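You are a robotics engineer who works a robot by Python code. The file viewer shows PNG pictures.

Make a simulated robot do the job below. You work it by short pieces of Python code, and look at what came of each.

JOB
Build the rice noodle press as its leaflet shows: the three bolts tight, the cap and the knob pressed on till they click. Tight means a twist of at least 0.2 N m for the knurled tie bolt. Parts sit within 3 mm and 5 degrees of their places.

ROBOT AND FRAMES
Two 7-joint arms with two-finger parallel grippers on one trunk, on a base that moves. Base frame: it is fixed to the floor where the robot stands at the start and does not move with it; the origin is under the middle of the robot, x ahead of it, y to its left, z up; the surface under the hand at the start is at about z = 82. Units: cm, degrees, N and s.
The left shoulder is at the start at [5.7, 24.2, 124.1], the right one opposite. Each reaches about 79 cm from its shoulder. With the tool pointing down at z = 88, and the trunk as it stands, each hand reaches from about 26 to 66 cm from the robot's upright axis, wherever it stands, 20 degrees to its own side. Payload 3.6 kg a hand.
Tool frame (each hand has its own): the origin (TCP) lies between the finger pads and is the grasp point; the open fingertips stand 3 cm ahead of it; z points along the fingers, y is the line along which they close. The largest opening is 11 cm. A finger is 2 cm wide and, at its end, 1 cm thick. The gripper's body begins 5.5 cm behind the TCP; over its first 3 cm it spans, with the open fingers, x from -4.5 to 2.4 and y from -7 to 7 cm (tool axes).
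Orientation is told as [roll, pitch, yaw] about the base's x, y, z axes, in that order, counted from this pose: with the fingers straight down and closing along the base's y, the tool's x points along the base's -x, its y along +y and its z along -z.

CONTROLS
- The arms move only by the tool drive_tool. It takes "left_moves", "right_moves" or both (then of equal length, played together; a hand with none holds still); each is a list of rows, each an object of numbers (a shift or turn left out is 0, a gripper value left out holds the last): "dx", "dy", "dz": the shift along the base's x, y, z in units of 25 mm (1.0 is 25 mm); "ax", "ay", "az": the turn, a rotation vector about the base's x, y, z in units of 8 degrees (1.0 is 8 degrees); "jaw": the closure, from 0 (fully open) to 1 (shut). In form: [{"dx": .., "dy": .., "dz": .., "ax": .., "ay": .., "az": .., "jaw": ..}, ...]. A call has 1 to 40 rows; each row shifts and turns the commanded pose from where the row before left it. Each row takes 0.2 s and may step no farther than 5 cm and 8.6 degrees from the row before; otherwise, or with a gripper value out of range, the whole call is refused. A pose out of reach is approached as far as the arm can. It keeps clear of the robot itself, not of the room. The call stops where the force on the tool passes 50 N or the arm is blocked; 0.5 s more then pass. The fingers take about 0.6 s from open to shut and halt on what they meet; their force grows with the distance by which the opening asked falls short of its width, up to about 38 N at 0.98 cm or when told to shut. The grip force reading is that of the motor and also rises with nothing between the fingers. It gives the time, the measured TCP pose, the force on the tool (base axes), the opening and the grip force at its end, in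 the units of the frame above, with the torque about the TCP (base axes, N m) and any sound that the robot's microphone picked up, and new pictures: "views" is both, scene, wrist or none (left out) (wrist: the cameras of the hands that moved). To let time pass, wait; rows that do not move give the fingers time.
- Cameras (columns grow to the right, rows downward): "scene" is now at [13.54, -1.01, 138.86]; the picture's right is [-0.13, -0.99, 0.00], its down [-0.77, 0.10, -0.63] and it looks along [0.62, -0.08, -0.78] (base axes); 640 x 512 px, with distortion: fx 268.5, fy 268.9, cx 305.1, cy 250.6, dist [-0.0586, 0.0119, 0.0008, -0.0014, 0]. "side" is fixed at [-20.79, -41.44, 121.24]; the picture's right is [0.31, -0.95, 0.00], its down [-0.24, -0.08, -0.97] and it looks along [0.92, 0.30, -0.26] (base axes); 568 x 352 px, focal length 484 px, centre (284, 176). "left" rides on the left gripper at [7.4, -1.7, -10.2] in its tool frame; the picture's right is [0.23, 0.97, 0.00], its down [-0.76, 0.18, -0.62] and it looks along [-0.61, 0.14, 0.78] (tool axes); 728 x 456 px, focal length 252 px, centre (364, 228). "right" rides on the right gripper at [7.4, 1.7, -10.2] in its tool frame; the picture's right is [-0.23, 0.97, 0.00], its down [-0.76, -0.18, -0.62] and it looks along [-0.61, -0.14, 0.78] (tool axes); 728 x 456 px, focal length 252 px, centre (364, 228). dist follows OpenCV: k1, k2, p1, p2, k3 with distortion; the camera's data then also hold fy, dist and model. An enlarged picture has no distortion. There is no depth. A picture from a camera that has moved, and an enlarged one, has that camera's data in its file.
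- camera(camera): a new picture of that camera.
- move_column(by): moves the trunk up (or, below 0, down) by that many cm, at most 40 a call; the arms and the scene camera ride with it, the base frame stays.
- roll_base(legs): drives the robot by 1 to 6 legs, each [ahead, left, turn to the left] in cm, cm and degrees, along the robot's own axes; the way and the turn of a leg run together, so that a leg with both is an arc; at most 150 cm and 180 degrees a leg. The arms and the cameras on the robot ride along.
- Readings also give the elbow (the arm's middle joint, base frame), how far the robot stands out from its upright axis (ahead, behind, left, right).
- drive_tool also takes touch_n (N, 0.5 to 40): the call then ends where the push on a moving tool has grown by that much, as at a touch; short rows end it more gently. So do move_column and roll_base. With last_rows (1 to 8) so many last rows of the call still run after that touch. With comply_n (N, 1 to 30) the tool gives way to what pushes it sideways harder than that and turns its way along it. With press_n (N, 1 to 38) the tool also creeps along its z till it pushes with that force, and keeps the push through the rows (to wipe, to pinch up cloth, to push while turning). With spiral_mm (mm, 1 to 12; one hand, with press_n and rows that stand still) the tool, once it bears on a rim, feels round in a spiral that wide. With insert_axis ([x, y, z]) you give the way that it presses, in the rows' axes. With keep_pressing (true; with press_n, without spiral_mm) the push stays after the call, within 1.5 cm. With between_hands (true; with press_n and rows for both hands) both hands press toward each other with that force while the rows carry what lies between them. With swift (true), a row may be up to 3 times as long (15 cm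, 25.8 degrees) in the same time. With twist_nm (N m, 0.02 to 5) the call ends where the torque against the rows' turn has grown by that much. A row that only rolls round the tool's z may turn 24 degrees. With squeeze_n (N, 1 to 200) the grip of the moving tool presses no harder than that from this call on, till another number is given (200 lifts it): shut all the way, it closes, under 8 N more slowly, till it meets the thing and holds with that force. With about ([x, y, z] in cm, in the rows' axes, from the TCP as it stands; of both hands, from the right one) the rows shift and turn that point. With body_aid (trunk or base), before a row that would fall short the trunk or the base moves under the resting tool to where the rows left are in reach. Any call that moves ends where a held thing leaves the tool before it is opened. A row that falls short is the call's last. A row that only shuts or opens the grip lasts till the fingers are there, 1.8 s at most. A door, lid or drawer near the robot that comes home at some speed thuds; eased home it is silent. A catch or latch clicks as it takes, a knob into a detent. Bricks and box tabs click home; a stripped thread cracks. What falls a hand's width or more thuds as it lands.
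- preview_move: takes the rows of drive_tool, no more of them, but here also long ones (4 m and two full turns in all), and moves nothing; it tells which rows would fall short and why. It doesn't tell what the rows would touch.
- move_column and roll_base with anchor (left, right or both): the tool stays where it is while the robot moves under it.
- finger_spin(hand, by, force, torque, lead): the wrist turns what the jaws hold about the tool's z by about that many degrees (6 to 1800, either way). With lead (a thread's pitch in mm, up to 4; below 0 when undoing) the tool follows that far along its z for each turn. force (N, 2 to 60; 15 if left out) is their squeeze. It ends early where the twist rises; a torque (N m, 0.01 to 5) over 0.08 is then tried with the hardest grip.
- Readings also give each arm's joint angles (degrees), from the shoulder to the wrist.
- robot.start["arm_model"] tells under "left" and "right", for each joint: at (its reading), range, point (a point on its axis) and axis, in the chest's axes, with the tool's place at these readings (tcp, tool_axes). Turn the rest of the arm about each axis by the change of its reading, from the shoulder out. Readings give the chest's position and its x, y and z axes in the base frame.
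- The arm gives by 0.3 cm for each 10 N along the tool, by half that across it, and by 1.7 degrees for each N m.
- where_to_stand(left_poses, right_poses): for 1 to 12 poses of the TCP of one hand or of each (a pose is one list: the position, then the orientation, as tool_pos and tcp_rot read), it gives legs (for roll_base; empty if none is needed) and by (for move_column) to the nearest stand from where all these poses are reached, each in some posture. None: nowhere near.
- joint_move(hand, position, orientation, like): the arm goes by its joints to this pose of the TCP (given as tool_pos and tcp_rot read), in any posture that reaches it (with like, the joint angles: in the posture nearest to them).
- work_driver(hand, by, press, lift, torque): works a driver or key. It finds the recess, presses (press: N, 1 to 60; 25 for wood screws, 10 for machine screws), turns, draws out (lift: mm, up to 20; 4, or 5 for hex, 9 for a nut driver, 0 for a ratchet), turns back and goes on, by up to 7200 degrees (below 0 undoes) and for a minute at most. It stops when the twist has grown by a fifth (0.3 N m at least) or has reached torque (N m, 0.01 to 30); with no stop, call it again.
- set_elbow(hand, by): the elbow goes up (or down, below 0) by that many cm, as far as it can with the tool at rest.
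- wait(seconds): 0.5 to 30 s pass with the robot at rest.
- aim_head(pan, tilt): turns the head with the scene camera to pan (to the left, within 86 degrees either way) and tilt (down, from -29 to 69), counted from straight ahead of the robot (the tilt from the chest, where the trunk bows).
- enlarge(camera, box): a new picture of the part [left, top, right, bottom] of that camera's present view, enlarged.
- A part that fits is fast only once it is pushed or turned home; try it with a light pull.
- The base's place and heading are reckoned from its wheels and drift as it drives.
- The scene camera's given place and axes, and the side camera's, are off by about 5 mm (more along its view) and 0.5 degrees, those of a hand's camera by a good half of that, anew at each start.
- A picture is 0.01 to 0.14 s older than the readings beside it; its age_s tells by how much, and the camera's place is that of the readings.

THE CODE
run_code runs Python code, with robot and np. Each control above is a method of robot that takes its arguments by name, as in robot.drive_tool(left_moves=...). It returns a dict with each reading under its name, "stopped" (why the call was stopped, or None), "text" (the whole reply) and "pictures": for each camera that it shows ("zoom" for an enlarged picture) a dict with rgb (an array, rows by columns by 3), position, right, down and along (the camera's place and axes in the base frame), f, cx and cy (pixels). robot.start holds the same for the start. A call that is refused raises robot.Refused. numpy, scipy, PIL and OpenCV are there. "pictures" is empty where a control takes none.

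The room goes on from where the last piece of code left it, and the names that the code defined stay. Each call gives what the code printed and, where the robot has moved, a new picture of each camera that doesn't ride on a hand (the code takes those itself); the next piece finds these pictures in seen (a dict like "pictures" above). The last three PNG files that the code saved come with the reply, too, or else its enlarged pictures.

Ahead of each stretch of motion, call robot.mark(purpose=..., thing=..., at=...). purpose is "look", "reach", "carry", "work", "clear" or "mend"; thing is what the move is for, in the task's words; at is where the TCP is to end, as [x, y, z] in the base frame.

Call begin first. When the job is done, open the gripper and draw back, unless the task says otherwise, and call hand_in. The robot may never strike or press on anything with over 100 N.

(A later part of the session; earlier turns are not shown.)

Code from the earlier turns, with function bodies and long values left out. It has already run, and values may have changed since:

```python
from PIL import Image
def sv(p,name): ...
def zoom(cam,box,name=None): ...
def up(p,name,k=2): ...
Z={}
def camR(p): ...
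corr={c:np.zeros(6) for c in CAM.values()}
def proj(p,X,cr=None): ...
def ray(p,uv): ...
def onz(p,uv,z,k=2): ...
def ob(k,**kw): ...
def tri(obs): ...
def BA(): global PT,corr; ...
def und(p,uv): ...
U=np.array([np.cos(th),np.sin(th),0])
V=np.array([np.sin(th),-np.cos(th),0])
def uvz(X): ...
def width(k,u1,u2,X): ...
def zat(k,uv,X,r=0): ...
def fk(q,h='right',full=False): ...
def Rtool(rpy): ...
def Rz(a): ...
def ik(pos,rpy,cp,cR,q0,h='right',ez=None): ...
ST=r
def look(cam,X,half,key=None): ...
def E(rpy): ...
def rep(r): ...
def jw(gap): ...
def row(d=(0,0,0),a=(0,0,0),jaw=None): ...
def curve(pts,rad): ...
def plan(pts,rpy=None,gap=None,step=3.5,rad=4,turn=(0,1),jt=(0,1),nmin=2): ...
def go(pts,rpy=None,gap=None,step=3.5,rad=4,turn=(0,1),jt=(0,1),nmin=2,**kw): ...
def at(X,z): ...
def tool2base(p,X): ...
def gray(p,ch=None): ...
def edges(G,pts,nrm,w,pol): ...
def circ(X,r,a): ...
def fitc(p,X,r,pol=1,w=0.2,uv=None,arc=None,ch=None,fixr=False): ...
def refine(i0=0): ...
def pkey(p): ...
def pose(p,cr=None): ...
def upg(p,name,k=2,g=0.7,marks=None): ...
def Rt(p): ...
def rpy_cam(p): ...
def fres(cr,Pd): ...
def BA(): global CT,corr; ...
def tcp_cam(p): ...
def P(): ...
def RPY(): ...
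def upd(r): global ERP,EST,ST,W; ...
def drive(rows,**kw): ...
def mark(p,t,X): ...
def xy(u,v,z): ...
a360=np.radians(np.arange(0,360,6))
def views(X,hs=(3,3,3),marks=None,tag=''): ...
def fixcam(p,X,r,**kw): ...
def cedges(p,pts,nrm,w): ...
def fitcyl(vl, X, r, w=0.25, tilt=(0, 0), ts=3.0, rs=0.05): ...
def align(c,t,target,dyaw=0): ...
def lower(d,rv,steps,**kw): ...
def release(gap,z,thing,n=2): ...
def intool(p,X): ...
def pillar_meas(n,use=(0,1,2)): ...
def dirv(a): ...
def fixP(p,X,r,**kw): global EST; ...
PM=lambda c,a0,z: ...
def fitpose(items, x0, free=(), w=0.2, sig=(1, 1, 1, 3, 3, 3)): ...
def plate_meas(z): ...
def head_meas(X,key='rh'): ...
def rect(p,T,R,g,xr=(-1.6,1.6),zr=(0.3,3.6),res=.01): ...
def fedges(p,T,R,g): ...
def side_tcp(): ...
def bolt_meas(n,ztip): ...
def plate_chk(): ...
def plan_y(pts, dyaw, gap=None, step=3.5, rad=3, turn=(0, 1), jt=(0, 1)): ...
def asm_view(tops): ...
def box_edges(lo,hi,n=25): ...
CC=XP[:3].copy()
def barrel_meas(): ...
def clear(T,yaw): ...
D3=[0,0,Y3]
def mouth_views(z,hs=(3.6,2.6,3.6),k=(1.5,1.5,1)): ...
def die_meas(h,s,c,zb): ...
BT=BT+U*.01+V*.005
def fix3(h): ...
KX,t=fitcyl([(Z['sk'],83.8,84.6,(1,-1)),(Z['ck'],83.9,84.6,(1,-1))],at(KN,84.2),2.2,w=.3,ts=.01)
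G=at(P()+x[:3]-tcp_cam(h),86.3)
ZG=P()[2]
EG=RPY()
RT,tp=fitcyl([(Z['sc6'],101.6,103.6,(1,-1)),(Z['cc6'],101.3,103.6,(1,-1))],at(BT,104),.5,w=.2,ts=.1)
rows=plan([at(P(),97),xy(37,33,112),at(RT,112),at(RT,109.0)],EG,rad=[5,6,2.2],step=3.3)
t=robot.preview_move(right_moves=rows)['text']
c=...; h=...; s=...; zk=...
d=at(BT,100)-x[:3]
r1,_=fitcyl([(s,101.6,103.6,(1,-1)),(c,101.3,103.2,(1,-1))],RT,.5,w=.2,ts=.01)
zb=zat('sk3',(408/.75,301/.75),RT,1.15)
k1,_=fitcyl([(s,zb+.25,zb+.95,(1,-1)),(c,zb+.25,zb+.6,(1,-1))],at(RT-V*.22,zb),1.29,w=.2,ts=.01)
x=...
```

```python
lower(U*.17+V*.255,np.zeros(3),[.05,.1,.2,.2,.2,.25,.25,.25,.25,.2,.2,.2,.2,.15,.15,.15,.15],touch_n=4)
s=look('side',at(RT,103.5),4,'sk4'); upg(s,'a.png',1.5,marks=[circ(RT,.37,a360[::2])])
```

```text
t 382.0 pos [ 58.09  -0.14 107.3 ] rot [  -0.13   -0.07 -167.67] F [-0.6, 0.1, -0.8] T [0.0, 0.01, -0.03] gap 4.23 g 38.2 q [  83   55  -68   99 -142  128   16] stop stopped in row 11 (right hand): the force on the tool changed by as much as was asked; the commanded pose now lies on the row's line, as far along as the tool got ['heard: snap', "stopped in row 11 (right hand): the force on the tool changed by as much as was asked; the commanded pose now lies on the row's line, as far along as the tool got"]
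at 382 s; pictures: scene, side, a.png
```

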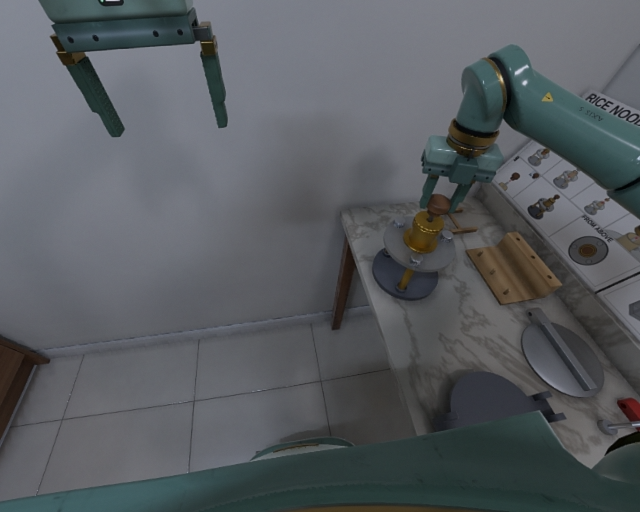

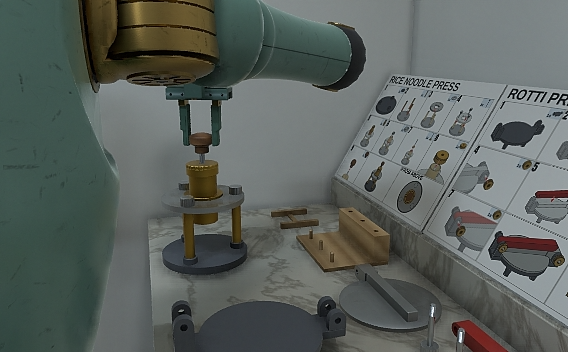

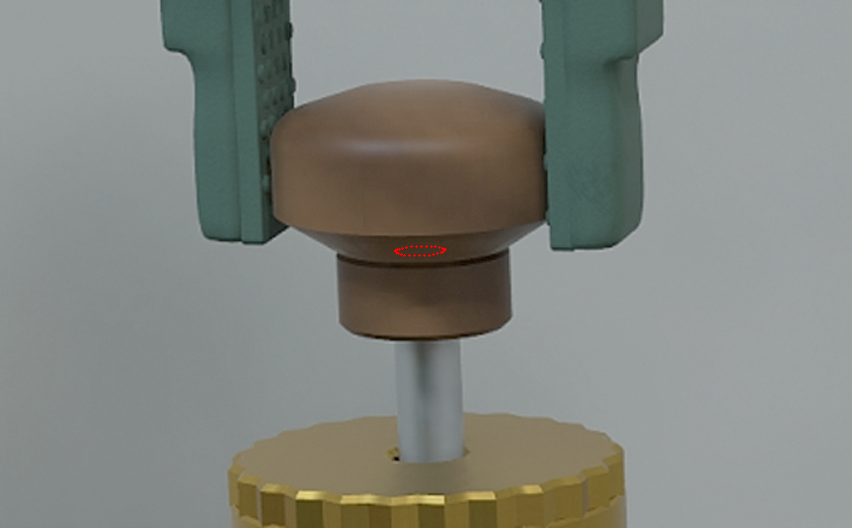

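```python
mark('work','knob',at(P(),107.2))
drive([row([0,0,-.15])]*4+[row()])
s1=look('side',at(RT,103.5),4,'sk5')
drive([row([0,0,.3])]*3+[row()]*5)
s2=look('side',at(RT,103.5),4,'sk6')
Image.fromarray(np.hstack([upg(p,'a.png',1,marks=[circ(RT,.37,a360[::2])])[:,100:470] for p in(Z['sk4'],s1,s2)])).save('a.png')
```

```text
t 383.0 pos [ 57.97  -0.17 107.27] rot [  -0.21    0.06 -167.71] F [1.0, 0.1, 10.0] T [-0.05, 0.01, 0.03] gap 4.23 g 38.0 q [  83   55  -68   99 -142  128   16] stop None []
t 384.7 pos [ 57.95  -0.21 107.62] rot [  -0.18   -0.11 -167.65] F [0.7, 1.6, -3.2] T [0.06, 0.0, 0.03] gap 4.23 g 37.8 q [  83   55  -68   99 -142  129   16] stop None []
at 385 s; pictures: scene, side, a.png
```

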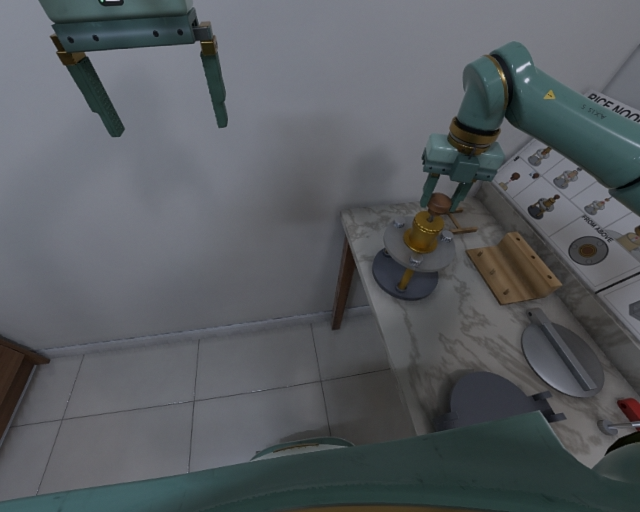

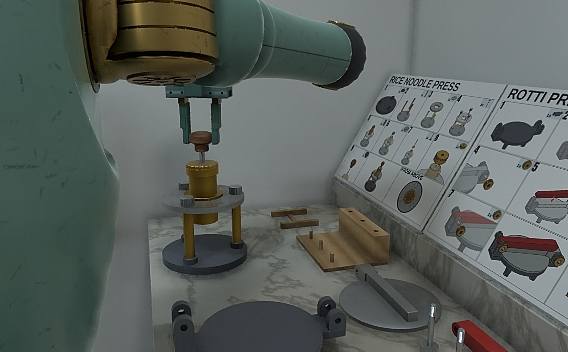

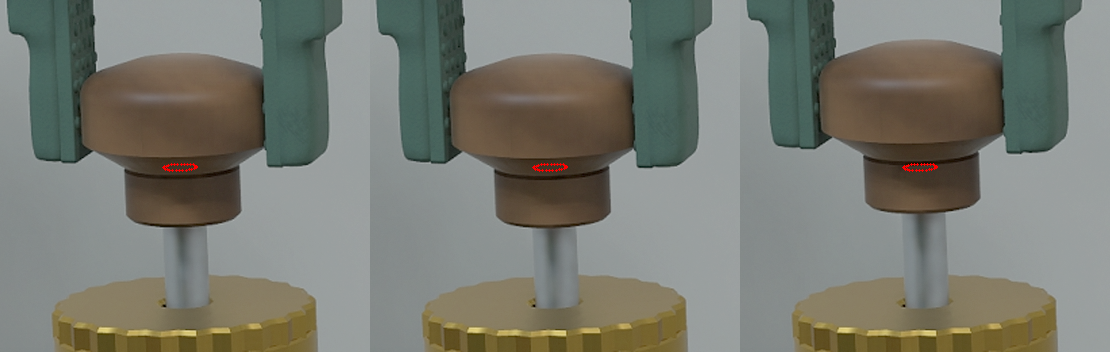

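```python
drive([row(-V*.04+[0,0,-.25]),row([0,0,-.2]),row()])
END=xy(38,44,116); mark('clear','knob',END)
rows=[row(jaw=jw(5.8))]+plan([at(P(),116),END],rad=[4.5],step=3,gap=None)
print(robot.preview_move(right_moves=rows)['text'])
drive(rows)
s=look('side',at(BT,94.3),14.5,'sF'); c=look('scene',at(BT,93),13,'cF')
upg(s,'a.png',2.5,marks=[circ(at(PT[n],95.98),1.22,a360[::2]) for n in 'ABC']+[circ(at(BT,95.05),3.66,a360),circ(at(BT,100.83),2.88,a360)]); upg(c,'b.png',2)
print(zat('sk4',(425/.75,341/.75),RT,1.15))
s=look('side',at(RT,103.5),4,'sk7'); print(np.abs(s['rgb'][150:300,220:350].astype(float)-Z['sk4']['rgb'][150:300,220:350]).mean()); upg(s,'c.png',1.5,marks=[circ(RT,.37,a360[::2])])
```

```text
t 385.4 pos [ 57.97  -0.18 107.35] rot [  -0.17   -0.01 -167.69] F [1.6, 1.0, 0.7] T [0.01, -0.02, -0.01] gap 4.23 g 38.1 q [  83   55  -68   99 -142  128   16] stop None []
every row is in reach
t 388.4 pos [ 56.11 -15.44 115.84] rot [  -0.21   -0.08 -167.68] F [0.4, 0.2, -0.4] T [0.05, 0.05, 0.02] gap 5.82 g 0.1 q [ 100   80  -74  109 -136  139   -3] stop None []
102.84102934784826
4.72268376068376
at 388 s; pictures: scene, side, a.png, b.png, c.png
```

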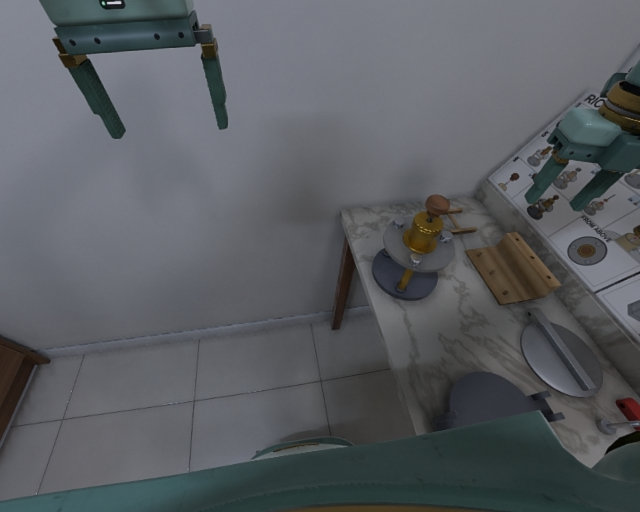

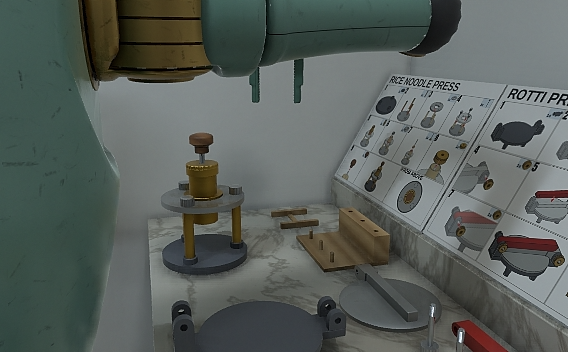

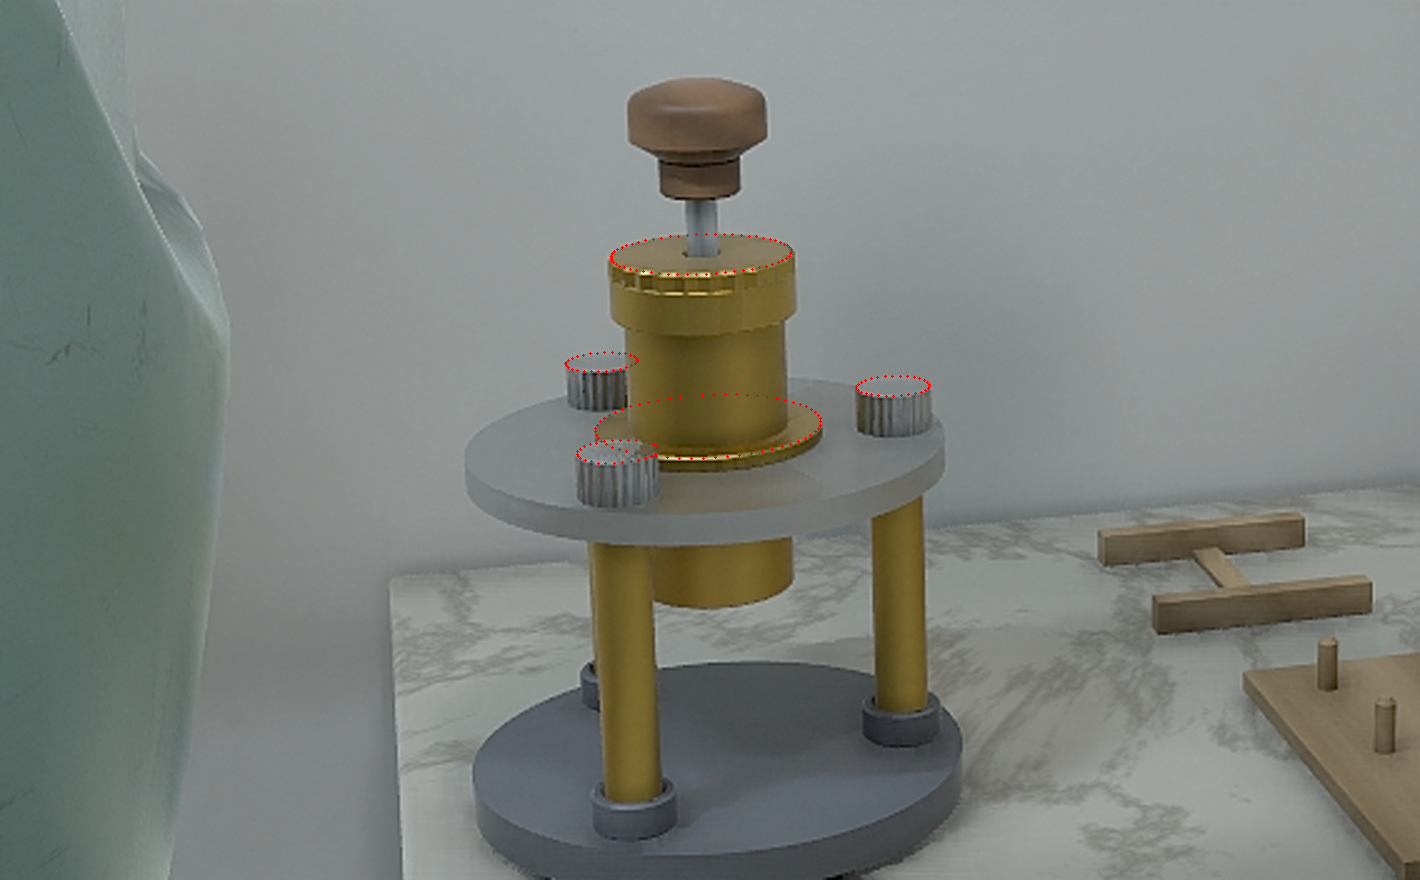

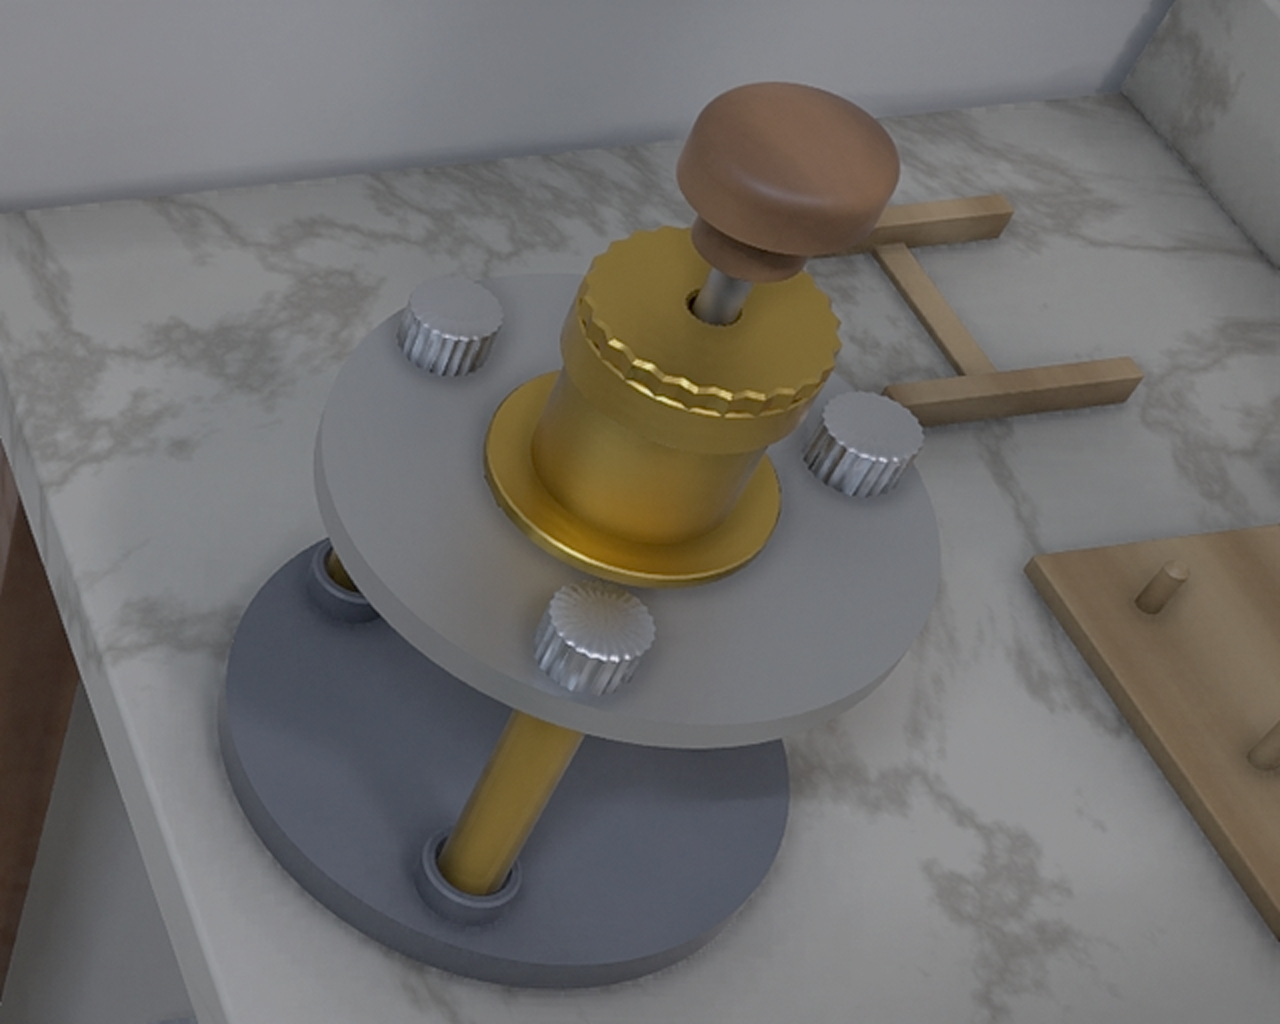

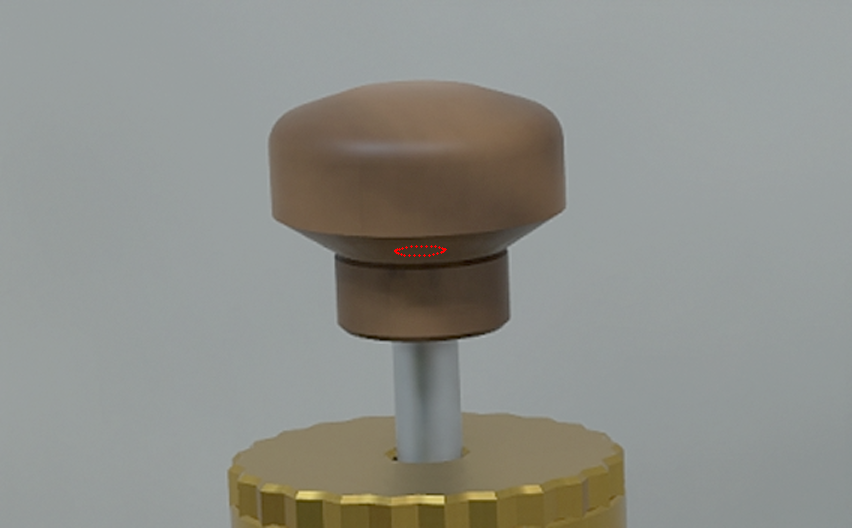

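Request:
hand_in()

```text
Handed in.
```

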